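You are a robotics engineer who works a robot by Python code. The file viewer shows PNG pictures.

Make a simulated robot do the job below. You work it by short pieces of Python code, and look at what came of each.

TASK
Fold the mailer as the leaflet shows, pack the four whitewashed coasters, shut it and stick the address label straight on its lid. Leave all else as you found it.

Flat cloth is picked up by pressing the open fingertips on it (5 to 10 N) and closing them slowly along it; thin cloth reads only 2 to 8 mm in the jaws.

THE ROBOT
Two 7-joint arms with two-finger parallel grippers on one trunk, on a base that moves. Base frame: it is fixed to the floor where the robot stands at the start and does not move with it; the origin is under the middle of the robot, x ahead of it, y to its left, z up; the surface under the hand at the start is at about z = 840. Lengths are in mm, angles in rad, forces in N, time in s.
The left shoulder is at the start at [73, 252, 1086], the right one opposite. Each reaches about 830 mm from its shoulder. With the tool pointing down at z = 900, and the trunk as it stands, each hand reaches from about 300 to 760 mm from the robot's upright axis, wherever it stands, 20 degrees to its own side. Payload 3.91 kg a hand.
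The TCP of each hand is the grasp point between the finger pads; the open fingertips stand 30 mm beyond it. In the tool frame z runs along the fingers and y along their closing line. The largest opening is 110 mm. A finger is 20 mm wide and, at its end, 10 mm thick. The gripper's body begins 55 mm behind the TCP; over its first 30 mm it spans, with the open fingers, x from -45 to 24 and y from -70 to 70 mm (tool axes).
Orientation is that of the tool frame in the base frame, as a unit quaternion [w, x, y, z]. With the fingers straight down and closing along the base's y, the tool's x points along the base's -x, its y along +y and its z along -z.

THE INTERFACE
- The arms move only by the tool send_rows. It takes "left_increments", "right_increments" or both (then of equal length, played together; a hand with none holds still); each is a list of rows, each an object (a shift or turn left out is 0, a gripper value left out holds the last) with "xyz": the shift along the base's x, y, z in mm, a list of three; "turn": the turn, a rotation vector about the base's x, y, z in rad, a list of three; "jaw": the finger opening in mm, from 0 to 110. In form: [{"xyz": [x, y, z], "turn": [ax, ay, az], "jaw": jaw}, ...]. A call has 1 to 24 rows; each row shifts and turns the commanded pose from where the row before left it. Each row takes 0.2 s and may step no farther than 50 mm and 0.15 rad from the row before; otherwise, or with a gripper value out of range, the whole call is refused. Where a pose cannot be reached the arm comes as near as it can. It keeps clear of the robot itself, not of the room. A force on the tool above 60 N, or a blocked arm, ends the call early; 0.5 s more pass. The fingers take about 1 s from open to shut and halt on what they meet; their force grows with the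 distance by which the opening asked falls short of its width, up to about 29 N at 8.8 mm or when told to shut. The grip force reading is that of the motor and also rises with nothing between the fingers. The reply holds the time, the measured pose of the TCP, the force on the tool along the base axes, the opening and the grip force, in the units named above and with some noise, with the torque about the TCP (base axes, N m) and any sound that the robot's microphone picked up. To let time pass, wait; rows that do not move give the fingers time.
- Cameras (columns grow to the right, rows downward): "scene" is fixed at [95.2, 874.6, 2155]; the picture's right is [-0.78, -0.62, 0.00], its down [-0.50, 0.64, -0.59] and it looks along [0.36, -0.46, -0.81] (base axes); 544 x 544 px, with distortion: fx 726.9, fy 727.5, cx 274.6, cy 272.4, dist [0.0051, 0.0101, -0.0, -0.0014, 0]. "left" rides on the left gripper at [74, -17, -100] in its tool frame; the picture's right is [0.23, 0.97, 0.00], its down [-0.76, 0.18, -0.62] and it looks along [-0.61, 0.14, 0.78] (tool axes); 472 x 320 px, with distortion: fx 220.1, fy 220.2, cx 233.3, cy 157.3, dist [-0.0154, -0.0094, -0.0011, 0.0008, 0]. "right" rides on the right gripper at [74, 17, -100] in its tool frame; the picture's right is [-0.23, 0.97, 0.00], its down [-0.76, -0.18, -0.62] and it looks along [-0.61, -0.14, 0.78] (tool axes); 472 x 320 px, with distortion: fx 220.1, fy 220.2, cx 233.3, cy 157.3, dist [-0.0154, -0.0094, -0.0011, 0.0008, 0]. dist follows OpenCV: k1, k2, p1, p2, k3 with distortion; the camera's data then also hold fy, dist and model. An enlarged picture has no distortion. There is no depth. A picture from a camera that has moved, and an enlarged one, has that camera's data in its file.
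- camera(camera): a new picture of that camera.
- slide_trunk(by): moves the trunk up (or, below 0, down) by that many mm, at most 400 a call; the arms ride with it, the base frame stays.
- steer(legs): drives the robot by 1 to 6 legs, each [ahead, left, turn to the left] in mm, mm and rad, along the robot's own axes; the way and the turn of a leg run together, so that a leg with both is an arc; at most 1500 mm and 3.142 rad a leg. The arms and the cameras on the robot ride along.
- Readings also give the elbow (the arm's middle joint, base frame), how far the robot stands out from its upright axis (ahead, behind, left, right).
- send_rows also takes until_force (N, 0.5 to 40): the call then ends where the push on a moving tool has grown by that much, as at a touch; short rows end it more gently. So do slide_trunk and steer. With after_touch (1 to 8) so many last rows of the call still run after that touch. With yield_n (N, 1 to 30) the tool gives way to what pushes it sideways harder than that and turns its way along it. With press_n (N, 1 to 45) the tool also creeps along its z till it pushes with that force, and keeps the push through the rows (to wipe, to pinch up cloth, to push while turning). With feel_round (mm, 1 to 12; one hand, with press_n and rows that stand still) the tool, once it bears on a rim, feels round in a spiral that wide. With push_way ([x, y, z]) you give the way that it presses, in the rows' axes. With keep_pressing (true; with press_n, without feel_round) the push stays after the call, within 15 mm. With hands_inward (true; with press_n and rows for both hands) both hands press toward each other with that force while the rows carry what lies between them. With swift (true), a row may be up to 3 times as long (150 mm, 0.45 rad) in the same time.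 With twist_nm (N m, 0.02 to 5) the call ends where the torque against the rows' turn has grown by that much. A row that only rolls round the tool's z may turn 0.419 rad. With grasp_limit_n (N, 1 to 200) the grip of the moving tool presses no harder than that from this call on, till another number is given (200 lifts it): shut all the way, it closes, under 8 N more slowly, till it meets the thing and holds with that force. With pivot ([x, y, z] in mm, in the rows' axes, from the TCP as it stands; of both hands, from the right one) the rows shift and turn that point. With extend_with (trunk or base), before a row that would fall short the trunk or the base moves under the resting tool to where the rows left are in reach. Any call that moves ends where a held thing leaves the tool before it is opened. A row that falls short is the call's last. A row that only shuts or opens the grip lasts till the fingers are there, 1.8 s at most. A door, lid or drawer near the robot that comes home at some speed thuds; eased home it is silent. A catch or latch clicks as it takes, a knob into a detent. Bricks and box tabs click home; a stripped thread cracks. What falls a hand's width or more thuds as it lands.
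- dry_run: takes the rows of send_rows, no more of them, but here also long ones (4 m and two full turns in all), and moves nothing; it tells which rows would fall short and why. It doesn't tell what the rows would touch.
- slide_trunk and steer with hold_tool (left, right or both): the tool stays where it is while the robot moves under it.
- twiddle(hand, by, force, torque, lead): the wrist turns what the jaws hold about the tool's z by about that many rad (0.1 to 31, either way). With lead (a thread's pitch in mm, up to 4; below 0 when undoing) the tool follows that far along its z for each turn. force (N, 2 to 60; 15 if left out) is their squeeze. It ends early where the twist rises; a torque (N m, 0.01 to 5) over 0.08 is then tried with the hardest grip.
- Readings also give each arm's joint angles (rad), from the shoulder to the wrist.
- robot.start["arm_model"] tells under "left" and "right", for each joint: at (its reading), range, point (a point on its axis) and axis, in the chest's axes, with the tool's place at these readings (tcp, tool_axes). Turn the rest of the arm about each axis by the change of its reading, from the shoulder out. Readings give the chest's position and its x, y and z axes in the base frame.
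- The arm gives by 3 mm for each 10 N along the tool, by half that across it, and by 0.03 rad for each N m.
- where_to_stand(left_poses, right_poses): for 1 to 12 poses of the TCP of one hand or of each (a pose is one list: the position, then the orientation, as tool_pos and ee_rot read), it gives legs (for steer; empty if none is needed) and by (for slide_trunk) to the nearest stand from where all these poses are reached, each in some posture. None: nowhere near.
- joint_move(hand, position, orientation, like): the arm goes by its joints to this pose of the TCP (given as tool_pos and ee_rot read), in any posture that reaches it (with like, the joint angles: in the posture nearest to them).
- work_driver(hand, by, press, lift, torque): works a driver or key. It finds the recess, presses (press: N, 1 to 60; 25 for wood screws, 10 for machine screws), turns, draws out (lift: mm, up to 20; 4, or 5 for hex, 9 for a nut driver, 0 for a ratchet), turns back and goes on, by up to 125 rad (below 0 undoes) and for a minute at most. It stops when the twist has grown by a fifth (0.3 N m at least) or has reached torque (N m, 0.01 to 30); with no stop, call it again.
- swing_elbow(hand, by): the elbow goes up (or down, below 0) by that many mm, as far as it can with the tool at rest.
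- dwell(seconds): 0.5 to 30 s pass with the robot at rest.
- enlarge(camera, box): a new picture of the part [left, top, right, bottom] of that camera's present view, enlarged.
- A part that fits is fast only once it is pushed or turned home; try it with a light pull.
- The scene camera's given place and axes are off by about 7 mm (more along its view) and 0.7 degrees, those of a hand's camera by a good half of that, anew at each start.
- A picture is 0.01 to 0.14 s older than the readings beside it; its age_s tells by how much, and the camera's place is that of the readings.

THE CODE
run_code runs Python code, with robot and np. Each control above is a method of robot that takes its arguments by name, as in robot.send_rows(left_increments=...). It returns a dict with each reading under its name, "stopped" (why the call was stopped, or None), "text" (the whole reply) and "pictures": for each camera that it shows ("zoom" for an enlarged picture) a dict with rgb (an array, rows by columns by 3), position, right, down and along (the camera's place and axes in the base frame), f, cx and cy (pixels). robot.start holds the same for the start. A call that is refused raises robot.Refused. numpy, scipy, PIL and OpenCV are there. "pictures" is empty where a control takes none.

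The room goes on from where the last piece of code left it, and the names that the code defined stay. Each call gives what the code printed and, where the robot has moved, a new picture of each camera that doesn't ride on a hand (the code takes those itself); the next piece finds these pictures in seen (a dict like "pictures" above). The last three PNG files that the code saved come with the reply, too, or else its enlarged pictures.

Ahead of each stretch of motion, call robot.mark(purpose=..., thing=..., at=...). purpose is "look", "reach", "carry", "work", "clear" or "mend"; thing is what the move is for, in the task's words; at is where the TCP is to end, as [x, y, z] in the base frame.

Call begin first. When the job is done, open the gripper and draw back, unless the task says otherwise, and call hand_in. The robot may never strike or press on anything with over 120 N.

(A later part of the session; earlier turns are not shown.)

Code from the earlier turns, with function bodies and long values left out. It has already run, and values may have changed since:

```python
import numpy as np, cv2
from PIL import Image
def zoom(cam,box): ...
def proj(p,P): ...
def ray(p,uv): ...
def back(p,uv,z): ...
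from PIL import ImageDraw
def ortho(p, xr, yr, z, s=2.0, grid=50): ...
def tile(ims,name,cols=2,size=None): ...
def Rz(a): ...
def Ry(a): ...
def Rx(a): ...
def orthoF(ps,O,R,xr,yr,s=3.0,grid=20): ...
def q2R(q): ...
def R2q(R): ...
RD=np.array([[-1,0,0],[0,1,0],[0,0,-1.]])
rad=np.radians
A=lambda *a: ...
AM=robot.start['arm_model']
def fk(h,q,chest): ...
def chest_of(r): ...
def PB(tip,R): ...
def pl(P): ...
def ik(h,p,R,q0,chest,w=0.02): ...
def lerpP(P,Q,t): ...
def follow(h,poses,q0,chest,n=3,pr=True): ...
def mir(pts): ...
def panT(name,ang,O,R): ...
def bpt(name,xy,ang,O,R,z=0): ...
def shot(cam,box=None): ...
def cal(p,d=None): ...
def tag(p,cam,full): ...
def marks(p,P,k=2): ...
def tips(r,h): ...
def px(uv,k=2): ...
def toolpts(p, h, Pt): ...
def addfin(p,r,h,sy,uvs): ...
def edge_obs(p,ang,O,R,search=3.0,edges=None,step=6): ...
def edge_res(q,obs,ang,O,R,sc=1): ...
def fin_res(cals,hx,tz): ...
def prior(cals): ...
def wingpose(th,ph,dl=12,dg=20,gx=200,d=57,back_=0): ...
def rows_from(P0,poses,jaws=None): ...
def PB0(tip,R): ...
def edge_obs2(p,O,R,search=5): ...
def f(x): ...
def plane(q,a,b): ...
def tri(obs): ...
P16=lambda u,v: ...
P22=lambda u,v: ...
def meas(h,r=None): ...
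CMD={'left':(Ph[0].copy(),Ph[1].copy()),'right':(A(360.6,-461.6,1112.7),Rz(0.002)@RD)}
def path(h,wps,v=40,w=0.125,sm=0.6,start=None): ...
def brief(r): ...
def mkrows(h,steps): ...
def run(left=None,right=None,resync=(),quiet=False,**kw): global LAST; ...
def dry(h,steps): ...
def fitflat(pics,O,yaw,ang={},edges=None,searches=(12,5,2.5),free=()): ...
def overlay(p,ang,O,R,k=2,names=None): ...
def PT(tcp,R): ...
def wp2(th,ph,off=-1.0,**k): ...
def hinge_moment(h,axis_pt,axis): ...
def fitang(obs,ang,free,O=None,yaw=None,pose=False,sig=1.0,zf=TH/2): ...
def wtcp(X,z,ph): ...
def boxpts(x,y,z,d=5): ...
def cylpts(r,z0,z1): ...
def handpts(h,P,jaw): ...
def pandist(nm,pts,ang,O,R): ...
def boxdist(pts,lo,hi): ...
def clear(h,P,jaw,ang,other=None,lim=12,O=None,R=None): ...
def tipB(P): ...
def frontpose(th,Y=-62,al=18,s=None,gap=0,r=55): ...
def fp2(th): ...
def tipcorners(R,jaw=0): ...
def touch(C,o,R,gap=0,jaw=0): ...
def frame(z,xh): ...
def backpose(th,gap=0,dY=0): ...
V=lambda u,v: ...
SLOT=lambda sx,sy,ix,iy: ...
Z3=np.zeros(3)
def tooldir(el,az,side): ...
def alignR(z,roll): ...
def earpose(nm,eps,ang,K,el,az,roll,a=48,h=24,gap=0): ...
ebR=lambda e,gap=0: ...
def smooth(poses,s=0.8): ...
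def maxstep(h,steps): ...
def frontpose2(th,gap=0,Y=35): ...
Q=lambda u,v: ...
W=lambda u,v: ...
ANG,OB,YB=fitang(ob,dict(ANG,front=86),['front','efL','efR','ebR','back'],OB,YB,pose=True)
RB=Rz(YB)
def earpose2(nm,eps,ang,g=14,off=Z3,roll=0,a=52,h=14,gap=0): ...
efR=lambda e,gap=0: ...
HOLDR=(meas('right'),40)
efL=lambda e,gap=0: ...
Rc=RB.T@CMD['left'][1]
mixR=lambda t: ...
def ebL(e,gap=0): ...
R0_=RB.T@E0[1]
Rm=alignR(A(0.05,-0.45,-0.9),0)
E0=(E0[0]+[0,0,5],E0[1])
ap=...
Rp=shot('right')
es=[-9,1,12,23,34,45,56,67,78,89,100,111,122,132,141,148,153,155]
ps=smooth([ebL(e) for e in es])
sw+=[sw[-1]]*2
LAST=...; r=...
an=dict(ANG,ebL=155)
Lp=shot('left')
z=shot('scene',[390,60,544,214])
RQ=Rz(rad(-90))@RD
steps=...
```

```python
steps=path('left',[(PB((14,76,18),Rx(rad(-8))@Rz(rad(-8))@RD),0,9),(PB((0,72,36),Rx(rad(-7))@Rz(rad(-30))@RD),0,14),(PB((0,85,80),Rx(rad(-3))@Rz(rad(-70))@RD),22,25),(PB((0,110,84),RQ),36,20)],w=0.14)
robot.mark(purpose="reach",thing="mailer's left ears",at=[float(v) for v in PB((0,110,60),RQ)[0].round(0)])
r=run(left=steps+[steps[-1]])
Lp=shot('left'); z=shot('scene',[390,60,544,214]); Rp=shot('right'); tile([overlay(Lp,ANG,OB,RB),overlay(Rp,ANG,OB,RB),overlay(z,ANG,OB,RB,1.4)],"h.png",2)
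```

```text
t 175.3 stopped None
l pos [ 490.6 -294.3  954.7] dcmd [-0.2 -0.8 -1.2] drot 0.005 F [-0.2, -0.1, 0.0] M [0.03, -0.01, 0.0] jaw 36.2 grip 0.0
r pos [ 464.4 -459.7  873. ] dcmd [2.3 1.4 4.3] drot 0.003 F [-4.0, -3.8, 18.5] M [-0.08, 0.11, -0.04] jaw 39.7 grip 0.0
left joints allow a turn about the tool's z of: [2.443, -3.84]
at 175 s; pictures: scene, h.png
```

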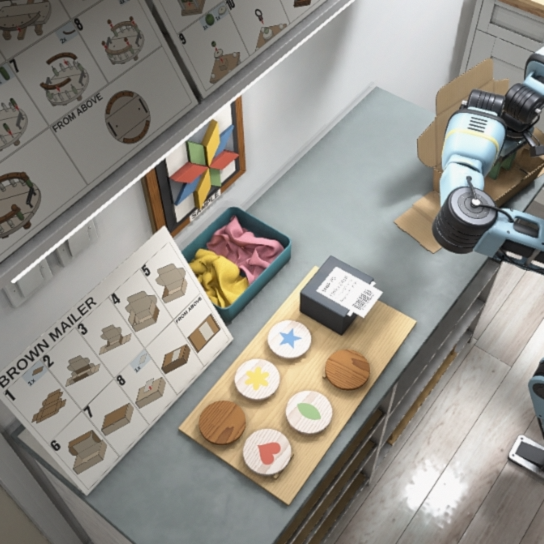

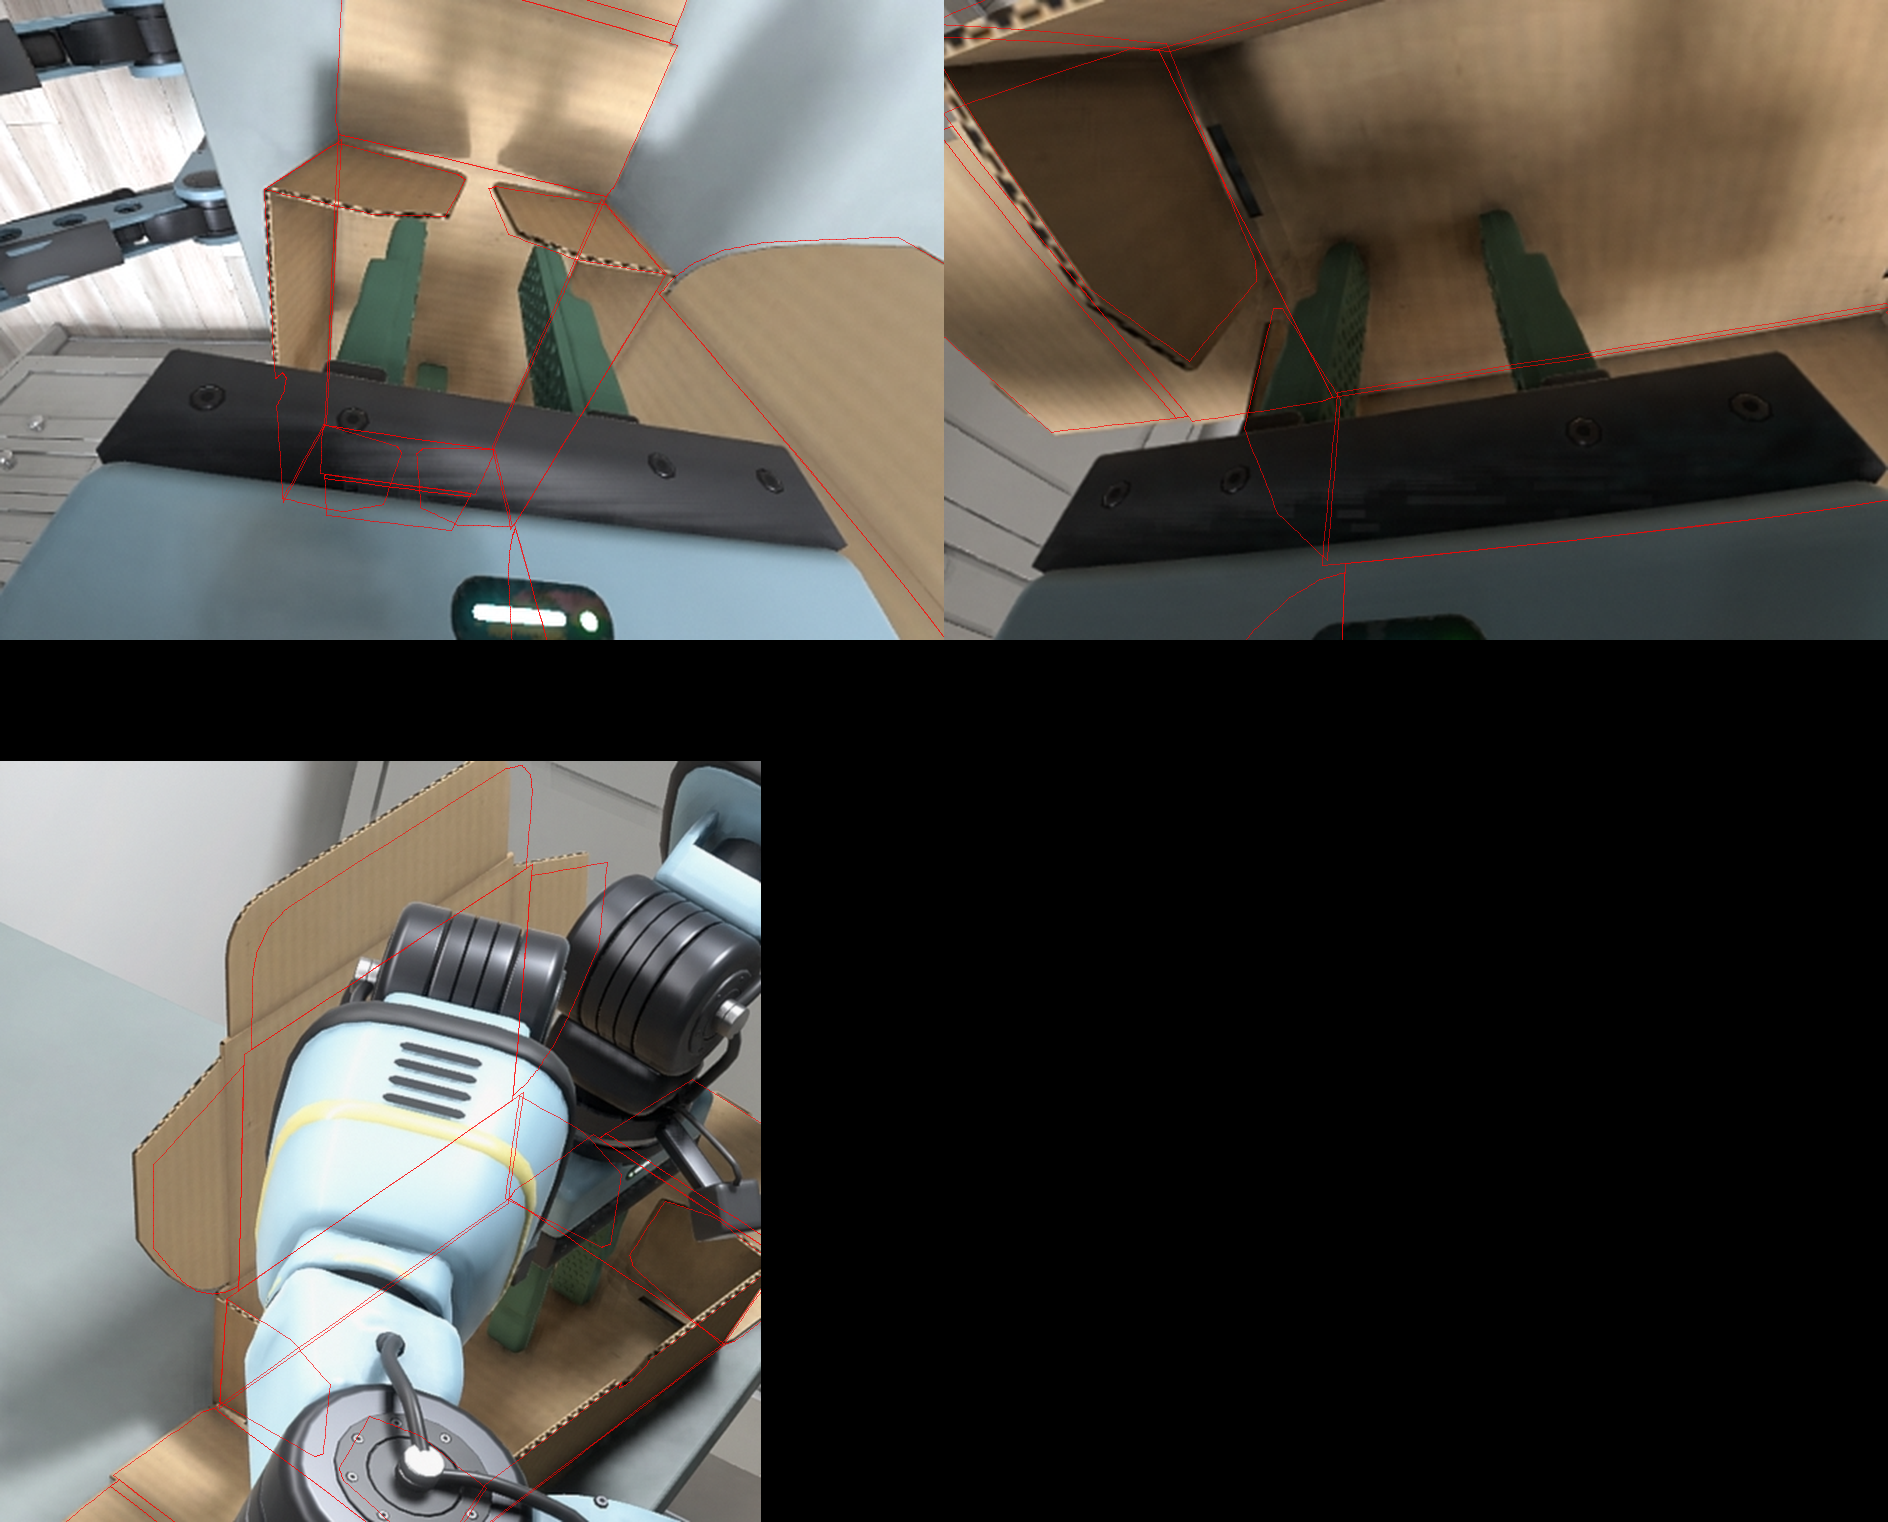

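```python
pl=shot('left'); pr_=shot('right'); ps=shot('scene')
an=dict(ANG); an['back']=78
tile([overlay(pl,an,OB,RB),overlay(pr_,an,OB,RB)],'c1.png',cols=1)
Image.fromarray(ps['rgb']).resize((1088,1088),Image.LANCZOS).save('c2.png')
print(proj(cal(ps),OB))
print(LAST['text'])
```

```text
[[485.1408 184.6753]]
t: 175.3
left_tool_pos: [490.6, -294.3, 954.7]
left_ee_rot: [0.001, 0.773, 0.634, 0.001]
left_contact_force: [-0.2, -0.1, 0.0]
left_moment: [0.03, -0.01, 0.0]
left_gripper_width: 36.2
left_finger_force: 0.0
left_joint angles: [2.318, 0.503, -1.627, 1.787, 1.752, -1.574, -0.492]
left_elbow: [373.0, -10.9, 1138.6]
right_tool_pos: [464.4, -459.7, 873.0]
right_ee_rot: [0.001, 0.095, 0.996, 0.0]
right_contact_force: [-4.0, -3.8, 18.5]
right_still pressing with: 18
right_moment: [-0.08, 0.11, -0.04]
right_gripper_width: 39.7
right_finger_force: 0.0
right_joint angles: [2.328, 0.398, -1.868, 1.855, -1.436, 1.314, -1.538]
right_elbow: [391.7, -750.4, 1137.3]
left joints allow a turn about the tool's z of: [2.443, -3.84]
trunk travel left (down, up): [-343.0, 172.0]
robot x, y, heading: [-3.1, -399.7, 0.007]
stands out: [550.0, 309.0, 448.0, 420.0]
chest position: [55.7, -399.1, 1088.2]
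chest axes: [[0.8555, 0.0041, -0.5177], [-0.0047, 1.0, 0.0001], [0.5177, 0.0023, 0.8555]]
at 175 s; pictures: c1.png, c2.png
```

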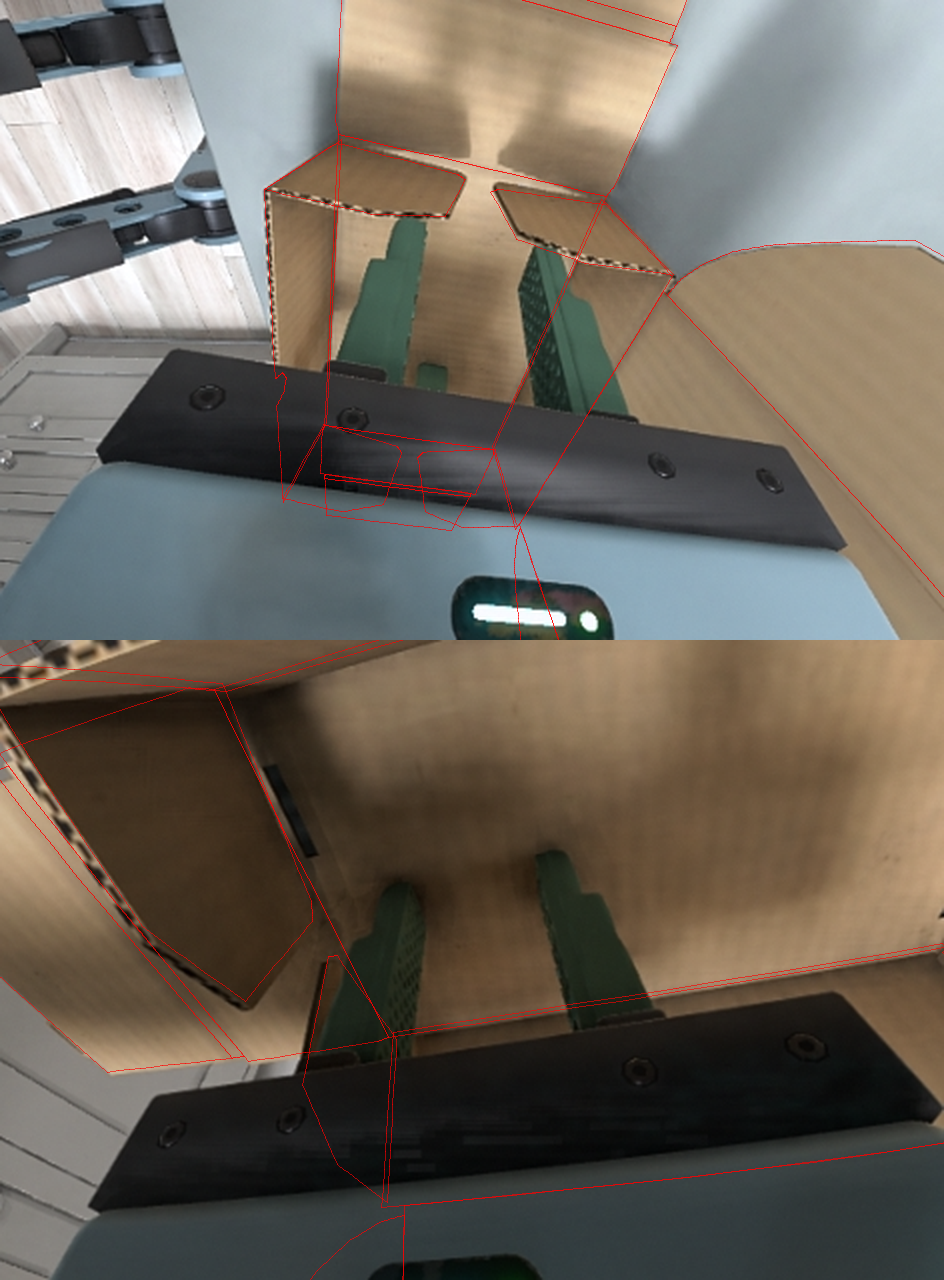

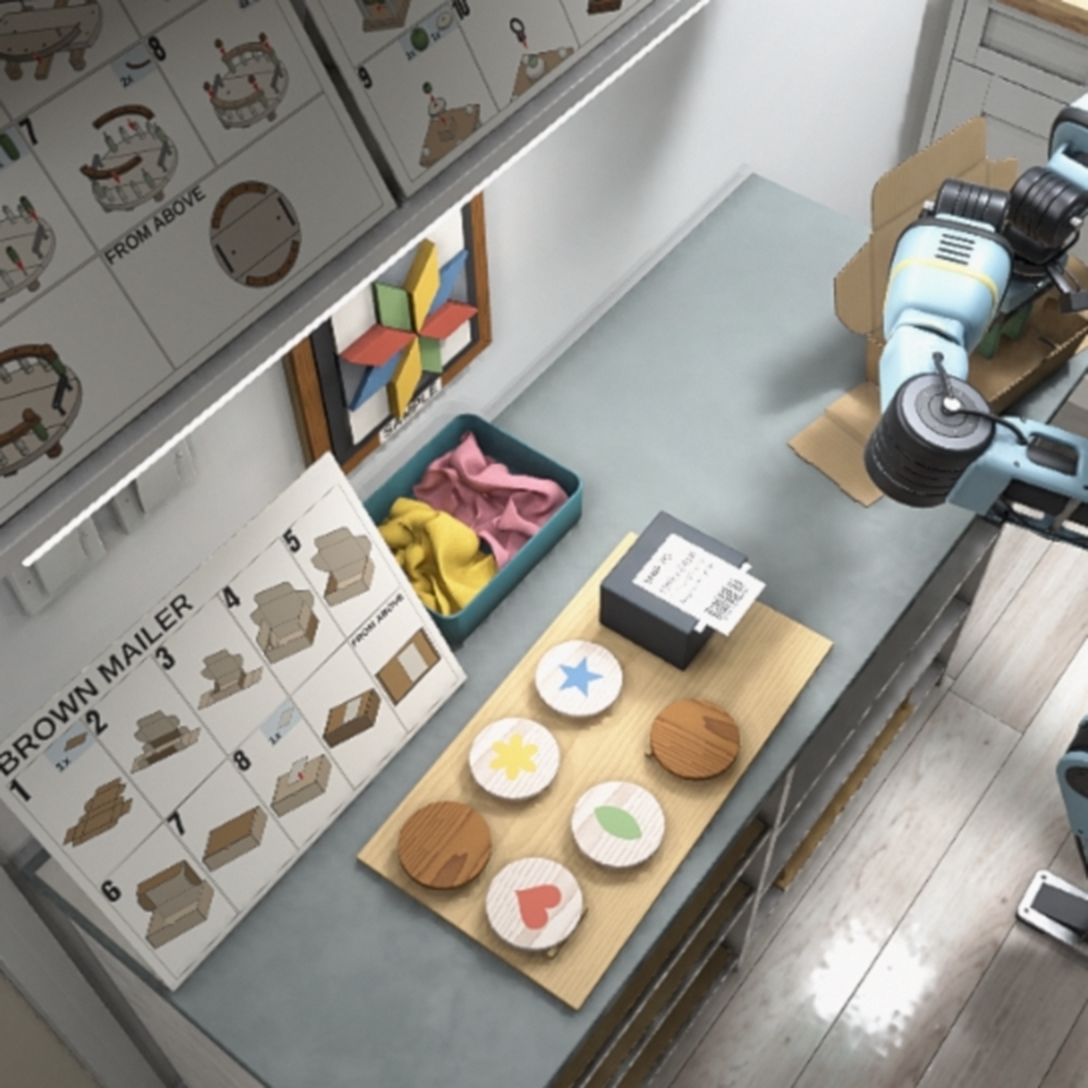

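```python
an=dict(ANG); an.update(back=91,front=91)
for z,j in ((68,36),(62,26),(56,14)):
    print(z,clear('left',PB((0,110,z),RQ),j,an,other=(meas('right'),40),lim=25))
print(clear('right',meas('right'),40,an,lim=25))
an=dict(ANG); an.update(back=78)
for nm,pts in (('efL',[(-131.8,149),(-118.5,173.8)]),('ebL',[(131.8,149),(118.5,173.8)])):
    print(nm,((bpt(nm,pts,an,OB,RB,0)-OB)@RB).round(1))
```

```text
68 {'B:lid': 14.5, 'B:flap': 16.3, 'f:ebL': 3.6, 'f:efL': 3.7, 'B:wL': 14.5}
62 {'B:lid': 14.3, 'B:flap': 16.4, 'f:ebL': 0.0, 'f:efL': 0.3, 'B:wL': 14.3}
56 {'B:lid': 14.1, 'B:flap': 16.7, 'f:ebL': -0.8, 'f:efL': -0.0, 'B:wL': 14.1}
{'f:base': -0.2, 'B:lid': 7.8, 'B:flap': 8.7, 'f:ebR': 15.4, 'B:ebR': 21.8, 'f:efR': 15.6, 'B:efR': 24.4, 'B:wR': 20.8, 'f:sR': 22.6, 'counter': 2.5}
efL [[-40.2 110.9  69.7]
 [-13.5 111.7  60.9]]
ebL [[ 42.6 109.5  70.6]
 [ 15.6 109.5  62.8]]
at 175 s; pictures: none, as the robot has not moved
```

```python
robot.mark(purpose='work',thing='mailer: press the ears down to stand the walls upright',at=list(PB((1,110,54),RQ)[0].round(0)))
st=path('left',[(PB((1,110,67),RQ),36,18),(PB((1,110,61),RQ),27,4),(PB((1,110,54),RQ),15,4)],sm=0.4)
st+=[st[-1]]*3
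print(maxstep('left',st))
r=run(left=st)
print(tipB(meas('left')))
pl=shot('left'); pr_=shot('right')
an=dict(ANG); an.update(back=90,front=90)
tile([overlay(pl,an,OB,RB),overlay(pr_,an,OB,RB)],'c3.png',cols=1)
```

```text
(np.float64(10.3), np.float64(0.0), 9)
t 177.1 stopped None
l pos [ 491.1 -294.8  932.2] dcmd [-0.6 -1.1  6.3] drot 0.006 F [-0.4, 1.6, 14.4] M [0.01, 0.0, -0.01] jaw 16.6 grip 0.0
r pos [ 464.2 -459.7  873. ] dcmd [2.1 1.4 4.3] drot 0.006 F [0.3, -2.4, 18.7] M [-0.13, 0.08, 0.01] jaw 39.7 grip 0.0
left joints allow a turn about the tool's z of: [2.443, -3.491]
[  1. 109.  60.]
at 177 s; pictures: scene, c3.png
```

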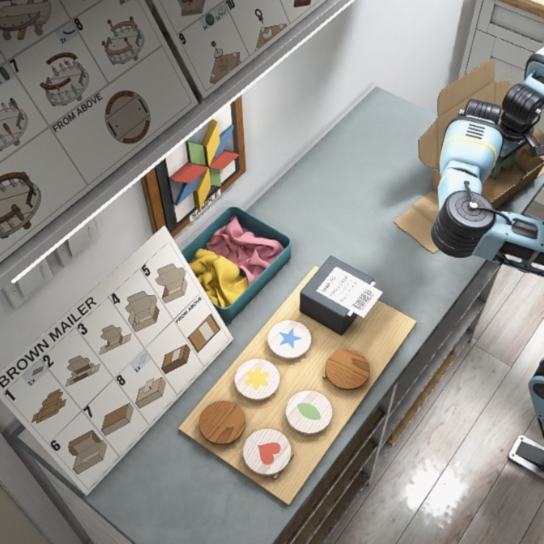

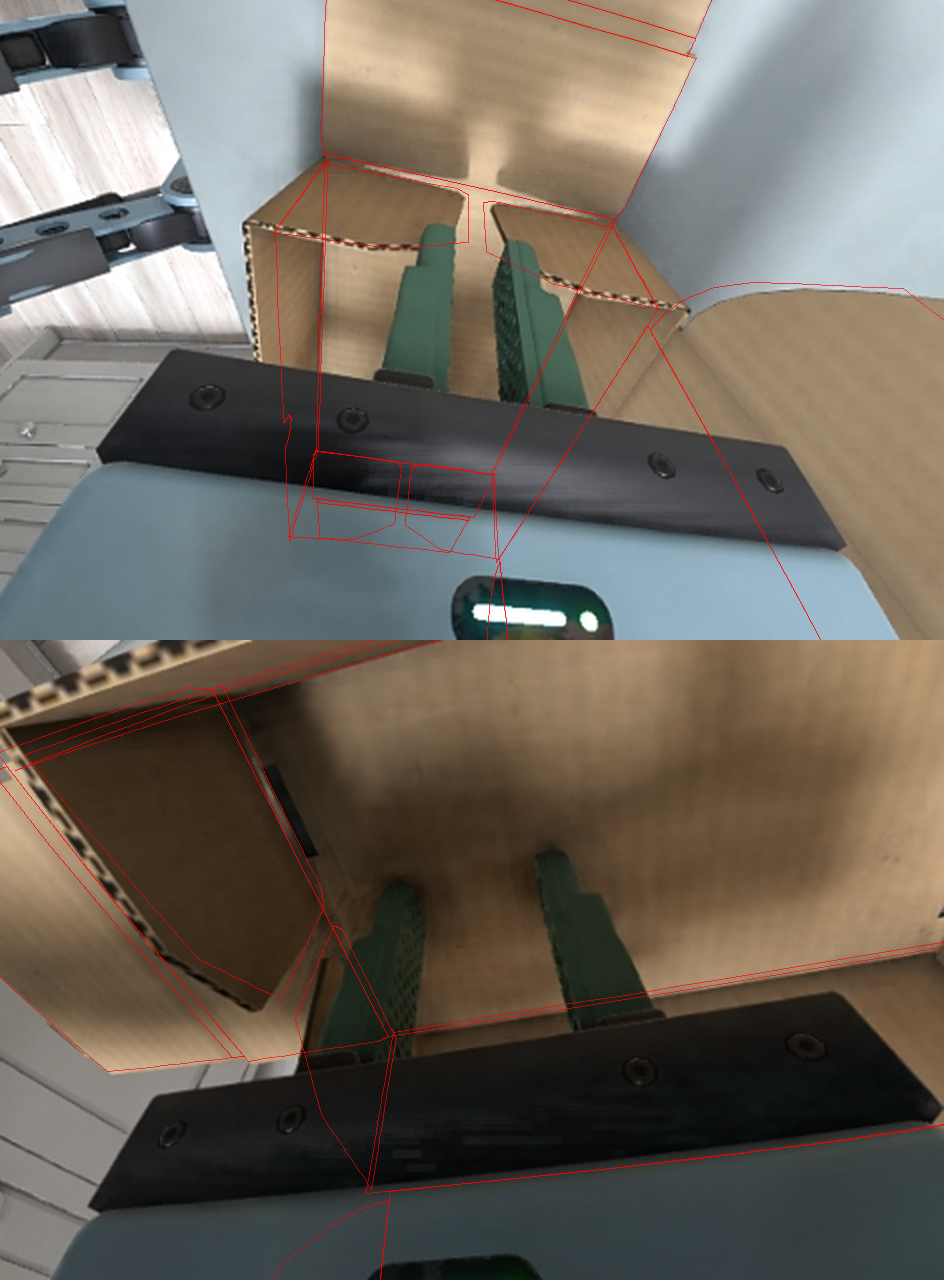

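```python
obs=[(pl,'front',(-136.3,109.5),px((247,222)),0),(pl,'back',(136.3,109.5),px((688,312)),0),(pl,'efL',(-118.5,173.8),px((462,243)),0),(pl,'ebL',(71,169),px((505,204)),0)]
an,_,_=fitang(obs[:2],dict(ANG),['front','back'])
z=shot('left',[100,60,380,200])
tile([overlay(z,an,OB,RB,k=1)],'c4.png',cols=1); print(z['rgb'].shape)
z2=shot('right',[0,0,240,230]); tile([overlay(z2,an,OB,RB,k=1)],'c5.png',cols=1)
```

```text
{'front': 83.3, 'back': 80.9} [ 469.8 -401.1  841.9] yaw -11.12 res [-0.2  0.9 -0.   0.1]
(319, 472, 3)
at 177 s; pictures: c4.png, c5.png
```

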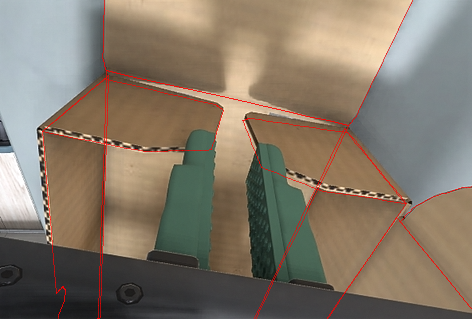

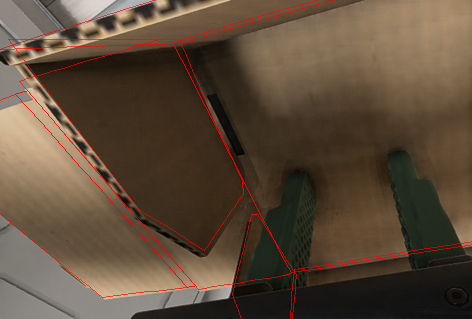

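```python
st=[(PB((1,110,z),RQ),j) for z,j in ((52,15),(50,11.5),(48,8),(46,4.5),(45,1.4))]
st+=[st[-1]]*4
r=run(left=st)
print(tipB(meas('left')))
pl=shot('left'); pr_=shot('right')
an=dict(ANG); an.update(back=90,front=90)
tile([overlay(pl,an,OB,RB),overlay(pr_,an,OB,RB)],'c6.png',cols=1)
```

```text
t 179.0 stopped None
l pos [ 491.2 -293.5  924.9] dcmd [-0.5  0.2  8. ] drot 0.005 F [-1.6, 0.4, 15.3] M [0.06, 0.12, -0.03] jaw 0.0 grip 23.4
r pos [ 464.2 -459.7  873. ] dcmd [2.1 1.4 4.3] drot 0.006 F [0.1, -3.1, 18.5] M [-0.13, 0.1, 0.01] jaw 39.7 grip 0.0
left joints allow a turn about the tool's z of: [2.443, -3.491]
[  1. 110.  53.]
at 179 s; pictures: scene, c6.png
```

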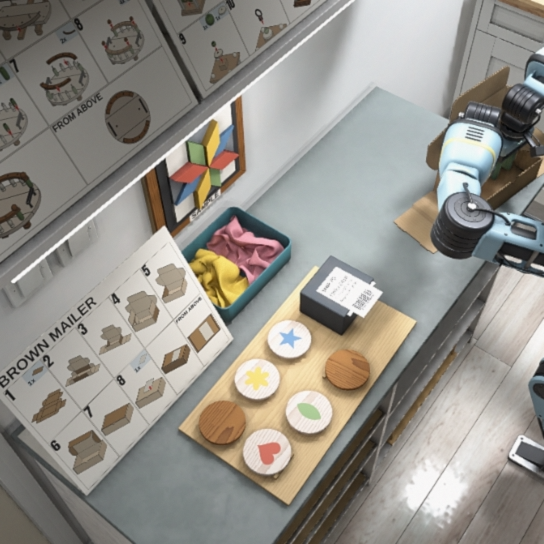

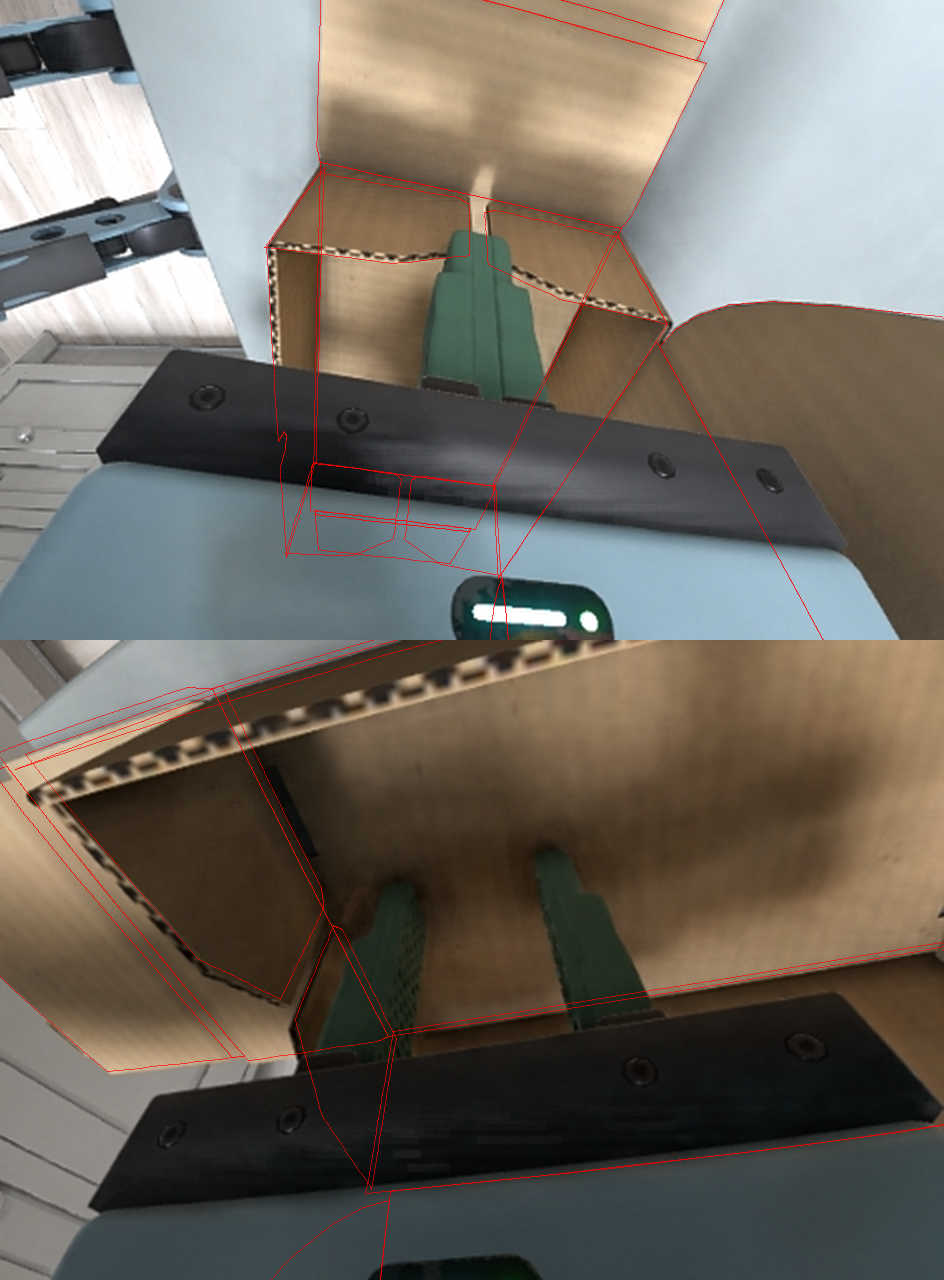

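```python
r=robot.dwell(seconds=20); LAST=r; brief(r)
```

```text
t 199.0 stopped None
l pos [ 491.4 -293.5  924.8] dcmd [-0.3  0.2  7.9] drot 0.006 F [-0.5, 0.4, 14.1] M [0.03, 0.1, 0.01] jaw 0.0 grip 22.0
r pos [ 464.2 -459.6  873. ] dcmd [2.1 1.5 4.3] drot 0.006 F [0.1, -1.7, 18.2] M [-0.14, 0.07, -0.02] jaw 39.7 grip 0.0
at 199 s; pictures: scene
```

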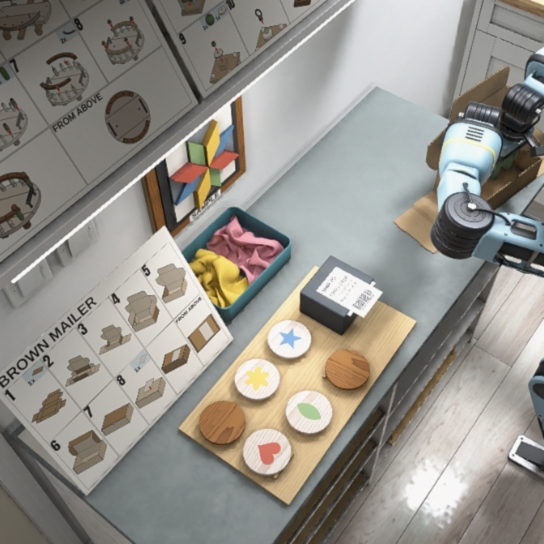

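```python
ch=chest_of(LAST); qR=np.array(LAST['right_joint angles']); qL=np.array(LAST['left_joint angles'])
print(np.round(AM['right']['range'],2)); print(np.round(AM['left']['range'],2))
def RT(t,side=-1,yaw=0):
    "default roll, tipped by t degrees so that it points inward from that side"
    return Rz(rad(yaw))@Rx(rad(-side*t))@RD
print(RT(45)[:,2])
for t in (45,60,75):
    print('tilt',t)
    ps_=[PB((0,-60,90),RD),PB((0,-200,90),RT(t/2)),PB((0,-290,20),RT(t)),PB((0,-225,-20),RT(t)),PB((0,-190,75),RT(t)),PB((0,-112,105),RT(45)),PB((0,-92,60),RT(10)),PB((0,-109,25),RD)]
    follow('right',ps_,qR,ch)
```

```text
[[-1.15  2.97]
 [-0.4   2.57]
 [-2.57  2.57]
 [ 0.03  2.51]
 [-2.86  2.86]
 [-2.01  2.01]
 [-3.    3.  ]]
[[-1.15  2.97]
 [-0.4   2.57]
 [-2.57  2.57]
 [ 0.03  2.51]
 [-2.86  2.86]
 [-2.01  2.01]
 [-3.    3.  ]]
[ 0.      0.7071 -0.7071]
tilt 45
r [ 458. -460.  962.] err 0.0 0.00 [ 2.39  0.43 -1.68  1.85 -1.32  1.51 -1.54] elbow [ 379. -759. 1163.] wrist [ 458. -460. 1152.]
r [ 429. -609.  960.] err 0.0 0.00 [ 2.17  1.12 -1.45  2.19 -1.33  1.32 -1.87] elbow [ 247. -936. 1092.] wrist [ 415. -680. 1135.]
r [ 410. -707.  883.] err 0.0 0.00 [ 1.74  1.54 -1.39  2.11 -1.    0.93 -2.65] elbow [ 115. -981. 1069.] wrist [ 384. -839. 1017.]
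r [ 423. -643.  843.] err 0.0 0.00 [ 1.45  1.36 -1.18  2.14 -1.25  0.83 -2.43] elbow [ 161. -968. 1027.] wrist [ 397. -775.  977.]
r [ 429. -609.  938.] err 0.0 0.00 [ 1.56  1.27 -0.97  2.21 -1.26  1.03 -2.14] elbow [ 190. -959. 1029.] wrist [ 403. -741. 1072.]
r [ 444. -532.  968.] err 0.0 0.00 [ 1.71  1.01 -1.02  2.2  -1.42  1.1  -1.84] elbow [ 265. -917. 1016.] wrist [ 418. -664. 1102.]
r [ 451. -497.  931.] err 0.0 0.00 [ 2.19  0.65 -1.54  2.02 -1.48  1.44 -1.57] elbow [ 358. -825. 1102.] wrist [ 445. -529. 1119.]
r [ 449. -508.  897.] err 0.0 0.00 [ 2.27  0.58 -1.72  1.99 -1.48  1.46 -1.55] elbow [ 368. -805. 1119.] wrist [ 449. -508. 1087.]
tilt 60
r [ 458. -460.  962.] err 0.0 0.00 [ 2.39  0.43 -1.68  1.85 -1.32  1.51 -1.54] elbow [ 379. -759. 1163.] wrist [ 458. -460. 1152.]
r [ 429. -613.  958.] err 0.0 0.00 [ 2.09  1.2  -1.4   2.21 -1.29  1.21 -1.96] elbow [ 224. -948. 1081.] wrist [ 410. -706. 1122.]
r [ 409. -712.  877.] err 0.0 0.00 [ 0.41  1.    0.21  2.02 -1.15  1.32 -2.65] elbow [  83. -933.  902.] wrist [ 378. -873.  972.]
r [ 422. -648.  837.] err 0.0 0.00 [ 0.53  0.78  0.04  2.06 -1.41  1.34 -2.56] elbow [ 104. -884.  843.] wrist [ 390. -809.  932.]
r [ 428. -613.  932.] err 0.0 0.00 [ 0.8   0.9  -0.08  2.18 -1.35  1.28 -2.25] elbow [ 158. -908.  884.] wrist [ 397. -775. 1027.]
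r [ 444. -532.  968.] err 0.0 0.00 [ 1.44  0.87 -0.67  2.2  -1.53  1.32 -1.82] elbow [ 270. -891.  955.] wrist [ 418. -664. 1102.]
r [ 451. -497.  931.] err 0.0 0.00 [ 2.17  0.65 -1.51  2.02 -1.49  1.46 -1.56] elbow [ 359. -825. 1095.] wrist [ 445. -529. 1119.]
r [ 449. -508.  897.] err 0.0 0.00 [ 2.27  0.58 -1.72  1.99 -1.48  1.46 -1.55] elbow [ 368. -805. 1119.] wrist [ 449. -508. 1087.]
tilt 75
r [ 458. -460.  962.] err 0.0 0.00 [ 2.39  0.43 -1.68  1.85 -1.32  1.51 -1.54] elbow [ 379. -759. 1163.] wrist [ 458. -460. 1152.]
r [ 428. -616.  956.] err 0.0 0.00 [ 2.02  1.28 -1.37  2.21 -1.23  1.09 -2.07] elbow [ 202. -958. 1072.] wrist [ 406. -729. 1106.]
r [ 409. -715.  870.] err 0.0 0.00 [ 0.41  0.77  0.29  1.92 -1.07  1.43 -2.78] elbow [  74. -888.  844.] wrist [ 373. -895.  919.]
r [ 421. -651.  830.] err 0.0 0.00 [ 0.49  0.51  0.21  1.94 -1.34  1.48 -2.73] elbow [  90. -818.  791.] wrist [ 386. -831.  879.]
r [ 428. -616.  925.] err 0.0 0.00 [ 0.64  0.63  0.13  2.12 -1.3   1.36 -2.42] elbow [ 132. -847.  815.] wrist [ 393. -796.  974.]
r [ 444. -532.  968.] err 0.0 0.00 [ 1.4   0.84 -0.61  2.2  -1.55  1.37 -1.82] elbow [ 271. -884.  943.] wrist [ 418. -664. 1102.]
r [ 451. -497.  931.] err 0.0 0.00 [ 2.16  0.65 -1.5   2.02 -1.49  1.47 -1.56] elbow [ 359. -825. 1094.] wrist [ 445. -529. 1119.]
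r [ 449. -508.  897.] err 0.0 0.00 [ 2.27  0.58 -1.72  1.99 -1.48  1.46 -1.55] elbow [ 368. -805. 1119.] wrist [ 449. -508. 1087.]
at 199 s; pictures: none, as the robot has not moved
```

```python
from scipy.optimize import minimize
def sdbox(P,c,ax,half,r):
    L=(P-c)@ax.T; q=np.abs(L)-(half-r); return np.linalg.norm(np.maximum(q,0),axis=1)+np.minimum(q.max(1),0)-r
def fboxes(u,z,t,w):
    # (u,z): pad-side tip edge of the outer finger; t: tilt from vertical; w: opening
    d=A(-np.sin(rad(t)),-np.cos(rad(t))); n=A(-np.cos(rad(t)),np.sin(rad(t))); ax=np.array([d,n]); L=A(u,z); U=L+n*w; M=(L+U)/2
    return [(L-d*42.5-n*5,ax,A(42.5,5),2.),(L-d*56-n*7.25,ax,A(29,7.25),1.),(U-d*42.5+n*5,ax,A(42.5,5),2.),(U-d*56+n*7.25,ax,A(29,7.25),1.),(M-d*100,ax,A(15,max(54,w/2+15)),1.)]
_s0=np.linspace(5,69.7,44); _s1=np.linspace(1.5,6,4); _s2=np.linspace(1.5,67,45)
def chain(a):
    e=lambda x:A(np.cos(rad(x)),np.sin(rad(x))); H0=A(112,0); H1=H0+69.7*e(a[0]); H2=H1+6*e(a[0]+a[1])
    return np.r_[H0+_s0[:,None]*e(a[0]),H1+_s1[:,None]*e(a[0]+a[1]),H2+_s2[:,None]*e(sum(a))]
def sim2d(keys,el=65,mu=0.5,ear=66,n=10):
    a=np.zeros(3); ap=np.zeros(3); k=150/el; out=[]; Np=None
    K=np.array(keys,float); prevB=None
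    for i in range(len(K)-1):
        for t in np.arange(1,n+1)/n:
            s=K[i]*(1-t)+K[i+1]*t; B=fboxes(*s); P0=chain(a)
            fr=[]
            if prevB is not None:
                for b0,b1 in zip(prevB,B):
                    sd=sdbox(P0,*b0); N=40*np.maximum(0,1.25-sd); idx=np.nonzero(N>0)[0]
                    if len(idx): fr.append((idx,N[idx],(P0[idx]-b0[0])@b0[1].T,b1))
            def E(x):
                P=chain(x); d=np.abs(x-ap); e=np.where(d<el,0.5*k*d*d,k*el*(d-el/2)+0.02*k*(d-el)**2).sum()*np.pi/180
                for b in B: e+=20*(np.maximum(0,1.25-sdbox(P,*b))**2).sum()
                e+=20*max(0,x[0]-90)**2+20*min(0,x[0])**2
                e+=20*(np.maximum(0,1.2-sdbox(P[44:],A(109.5,ear/2),np.eye(2),A(1.25,ear/2),.2))**2).sum()
                for idx,N,L,b in fr: e+=mu*(np.minimum(N,8)*np.sqrt((((P[idx]-b[0])@b[1].T-L)**2).sum(1)+0.01)).sum()
                return e
            a=minimize(E,a,method='Nelder-Mead',options=dict(xatol=.02,fatol=.002,initial_simplex=np.r_[[a],a+np.eye(3)*1.0])).x
            d=a-ap; ap+=np.sign(d)*np.maximum(0,np.abs(d)-el); prevB=B
        P=chain(a); F=[40*np.maximum(0,1.25-sdbox(P,*b)).sum() for b in B]
        out.append((s,a.copy(),F[0]+F[1],F[2]+F[3],F[4]))
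    return out
def draw2d(out,name,cols=6):
    ims=[]
    for s,a,fl,fu,fb in out:
        im=Image.new('RGB',(300,260),'white'); d=ImageDraw.Draw(im); T=lambda P:[(float((p[0]-30)*1.1),float(215-p[1]*1.1)) for p in P]
        d.line(T([(30,0),(112,0)]),fill='brown',width=3); d.line(T([(109.5,2),(109.5,66)]),fill='orange',width=2); d.line(T(np.r_[[[112,0]],chain(a)]),fill='brown',width=3)
        for c,ax,h,_ in fboxes(*s): d.polygon(T([c+ax[0]*h[0]*i+ax[1]*h[1]*j for i,j in((1,1),(1,-1),(-1,-1),(-1,1))]),outline='green')
        d.text((4,4),'%s\n%s F %.1f %.1f %.1f'%(s.round(0),a.round(0),fl,fu,fb),fill='black'); ims.append(im)
    tile(ims,name,cols=cols)
KEYS=[(238,-24,60,4),(232,0,60,4),(215,22,60,4),(192,36,60,4),(165,42,60,4),(146,44,60,25),(132,48,60,52),(114,52,58,55),(114,52,45,52),(114,52,30,48),(114,52,15,44),(114,50,0,41),(114,38,0,33),(114,30,0,21),(114,26,0,10)]
import time; t0=time.time()
o1=sim2d(KEYS,el=65,n=8); draw2d(o1,'d1.png',5); o2=sim2d(KEYS,el=20,n=8); draw2d(o2,'d2.png',5); print(time.time()-t0)
```

```text
17.771655321121216
at 199 s; pictures: d1.png, d2.png
```

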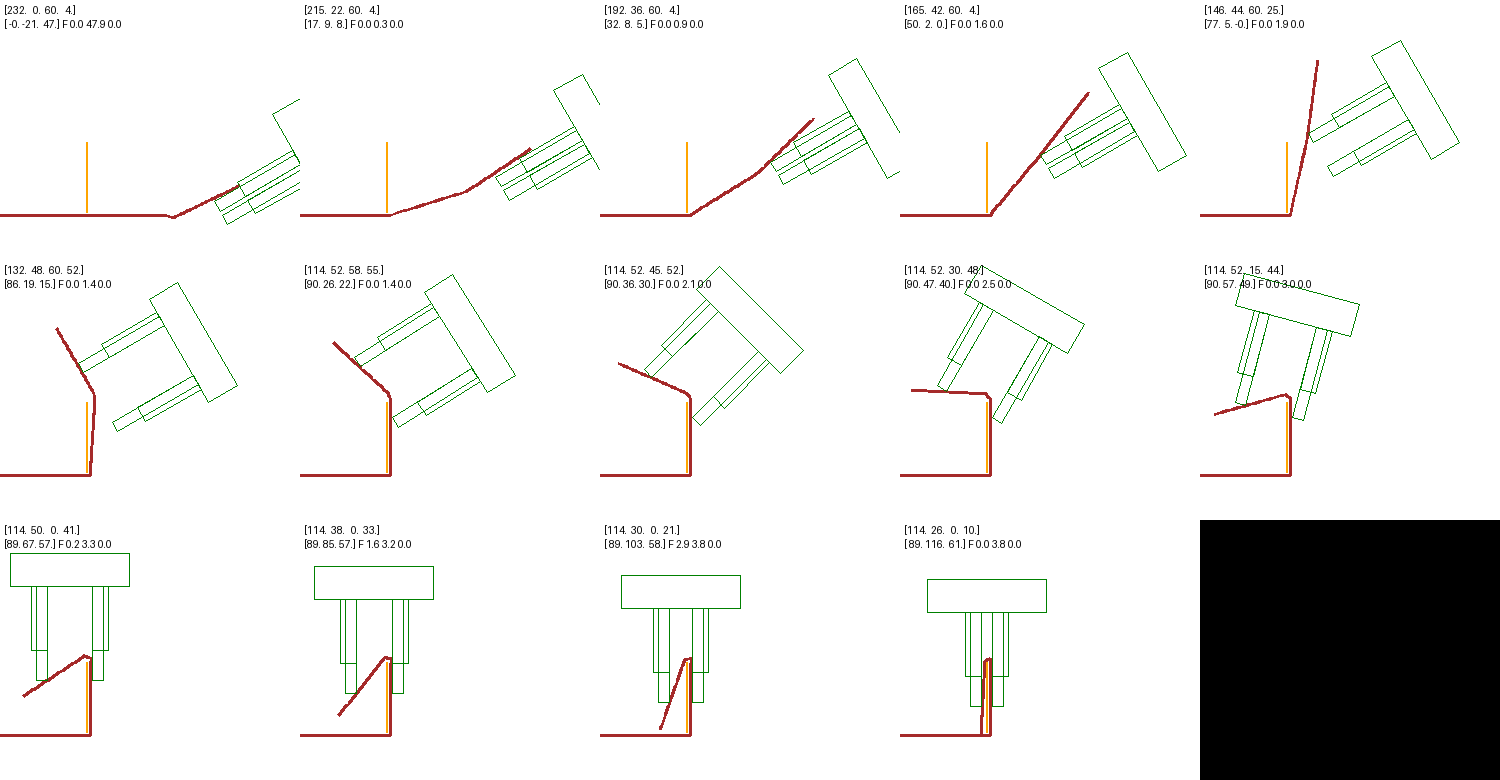

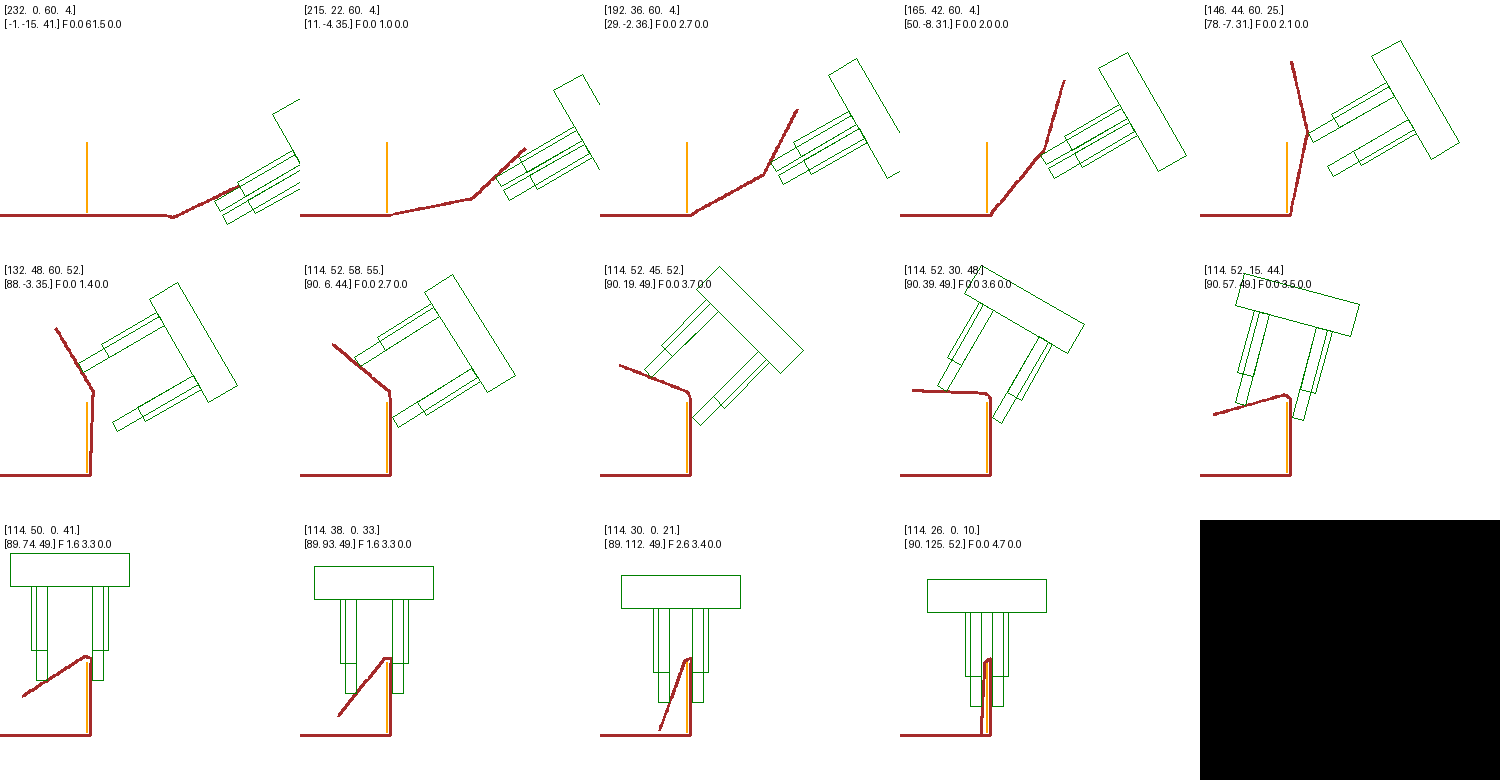

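```python
KEYS=[(222,-50,60,4),(219,-20,60,4),(208,10,60,4),(190,32,60,4),(168,42,60,4),(150,45,60,25),(132,48,58,50),(115,52,50,53),(114.5,52,32,48),(114.5,52,15,44),(114.5,49,0,41),(114.5,38,0,33),(114.5,30,0,21),(114,26,0,10)]
o1=sim2d(KEYS,el=65,n=8); o2=sim2d(KEYS,el=20,n=8)
for a,b in zip(o1,o2): print(a[0],a[1].round(0),np.round(a[2:],1),'|',b[1].round(0),np.round(b[2:],1))
def sidepose(u,z,t,w,side=-1,X=0.,R0=RD):
    "pose from the outer finger's pad-side tip edge"
    R=Rx(rad(-side*t))@R0; n=A(0,-side*np.cos(rad(t)),np.sin(rad(t)))
    return PB(A(X,side*u,z)+n*w/2,R)
HL=(PB((0,55,1.3),RQ),50)
an=dict(ANG); an.update(back=86,front=86)
print('holder',clear('left',*HL,an,lim=20))
for s,a,*_ in o1:
    an.update(sR=a[0],tR=a[1],iR=a[2])
    print(s,{k:v for k,v in clear('right',sidepose(*s),s[3],an,other=HL,lim=14).items() if k not in('f:sR','f:tR','f:iR')})
```

```text
[219. -20.  60.   4.] [6. 3. 3.] [0.  0.1 0. ] | [6. 3. 3.] [0.  0.3 0. ]
[208.  10.  60.   4.] [15.  7.  7.] [0.  0.2 0. ] | [15.  8.  7.] [0.  0.8 0. ]
[190.  32.  60.   4.] [31.  6.  3.] [0.  0.9 0. ] | [31.  5.  4.] [0.  1.8 0. ]
[168.  42.  60.   4.] [48.  3. -0.] [0.  1.6 0. ] | [48.  1.  0.] [0.  2.1 0. ]
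[150.  45.  60.  25.] [74.  6.  1.] [0.  1.9 0. ] | [75.  2.  1.] [0. 2. 0.]
[132.  48.  58.  50.] [88. 18. 15.] [0.  1.4 0. ] | [90. 14. 11.] [0.  3.5 0. ]
[115.  52.  50.  53.] [90. 32. 27.] [0.  1.8 0. ] | [90. 40. 17.] [0.  3.7 0. ]
[114.5  52.   32.   48. ] [90. 46. 39.] [0.  2.7 0. ] | [90. 65. 17.] [0.  3.8 0. ]
[114.5  52.   15.   44. ] [89. 57. 50.] [0.  3.1 0. ] | [90. 85. 17.] [0.  3.8 0. ]
[114.5  49.    0.   41. ] [89. 67. 59.] [1.3 3.2 0. ] | [ 89. 104.  18.] [0.  3.6 0. ]
[114.5  38.    0.   33. ] [89. 86. 57.] [1.6 3.4 0. ] | [ 89. 119.  20.] [0.  3.8 0. ]
[114.5  30.    0.   21. ] [ 89. 104.  58.] [2.9 3.8 0. ] | [ 90. 122.  39.] [0.  4.1 0. ]
[114.  26.   0.  10.] [ 89. 116.  61.] [0.  3.8 0. ] | [ 90. 126.  51.] [0.  4.5 0. ]
holder {'f:base': 0.0, 'B:lid': 19.6, 'counter': 2.7}
[219. -20.  60.   4.] {}
[208.  10.  60.   4.] {}
[190.  32.  60.   4.] {}
[168.  42.  60.   4.] {}
[150.  45.  60.  25.] {}
[132.  48.  58.  50.] {}
[115.  52.  50.  53.] {'f:ebR': 4.5, 'f:efR': 4.2}
[114.5  52.   32.   48. ] {'f:ebR': 4.0, 'f:efR': 3.7}
[114.5  52.   15.   44. ] {'f:ebR': 4.0, 'f:efR': 3.7}
[114.5  49.    0.   41. ] {'f:ebR': 4.0, 'f:efR': 3.7}
[114.5  38.    0.   33. ] {'f:ebR': 4.0, 'f:efR': 3.7}
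[114.5  30.    0.   21. ] {'f:ebR': 4.0, 'f:efR': 3.7}
[114.  26.   0.  10.] {'f:ebR': 3.4, 'f:efR': 3.2}
at 199 s; pictures: none, as the robot has not moved
```

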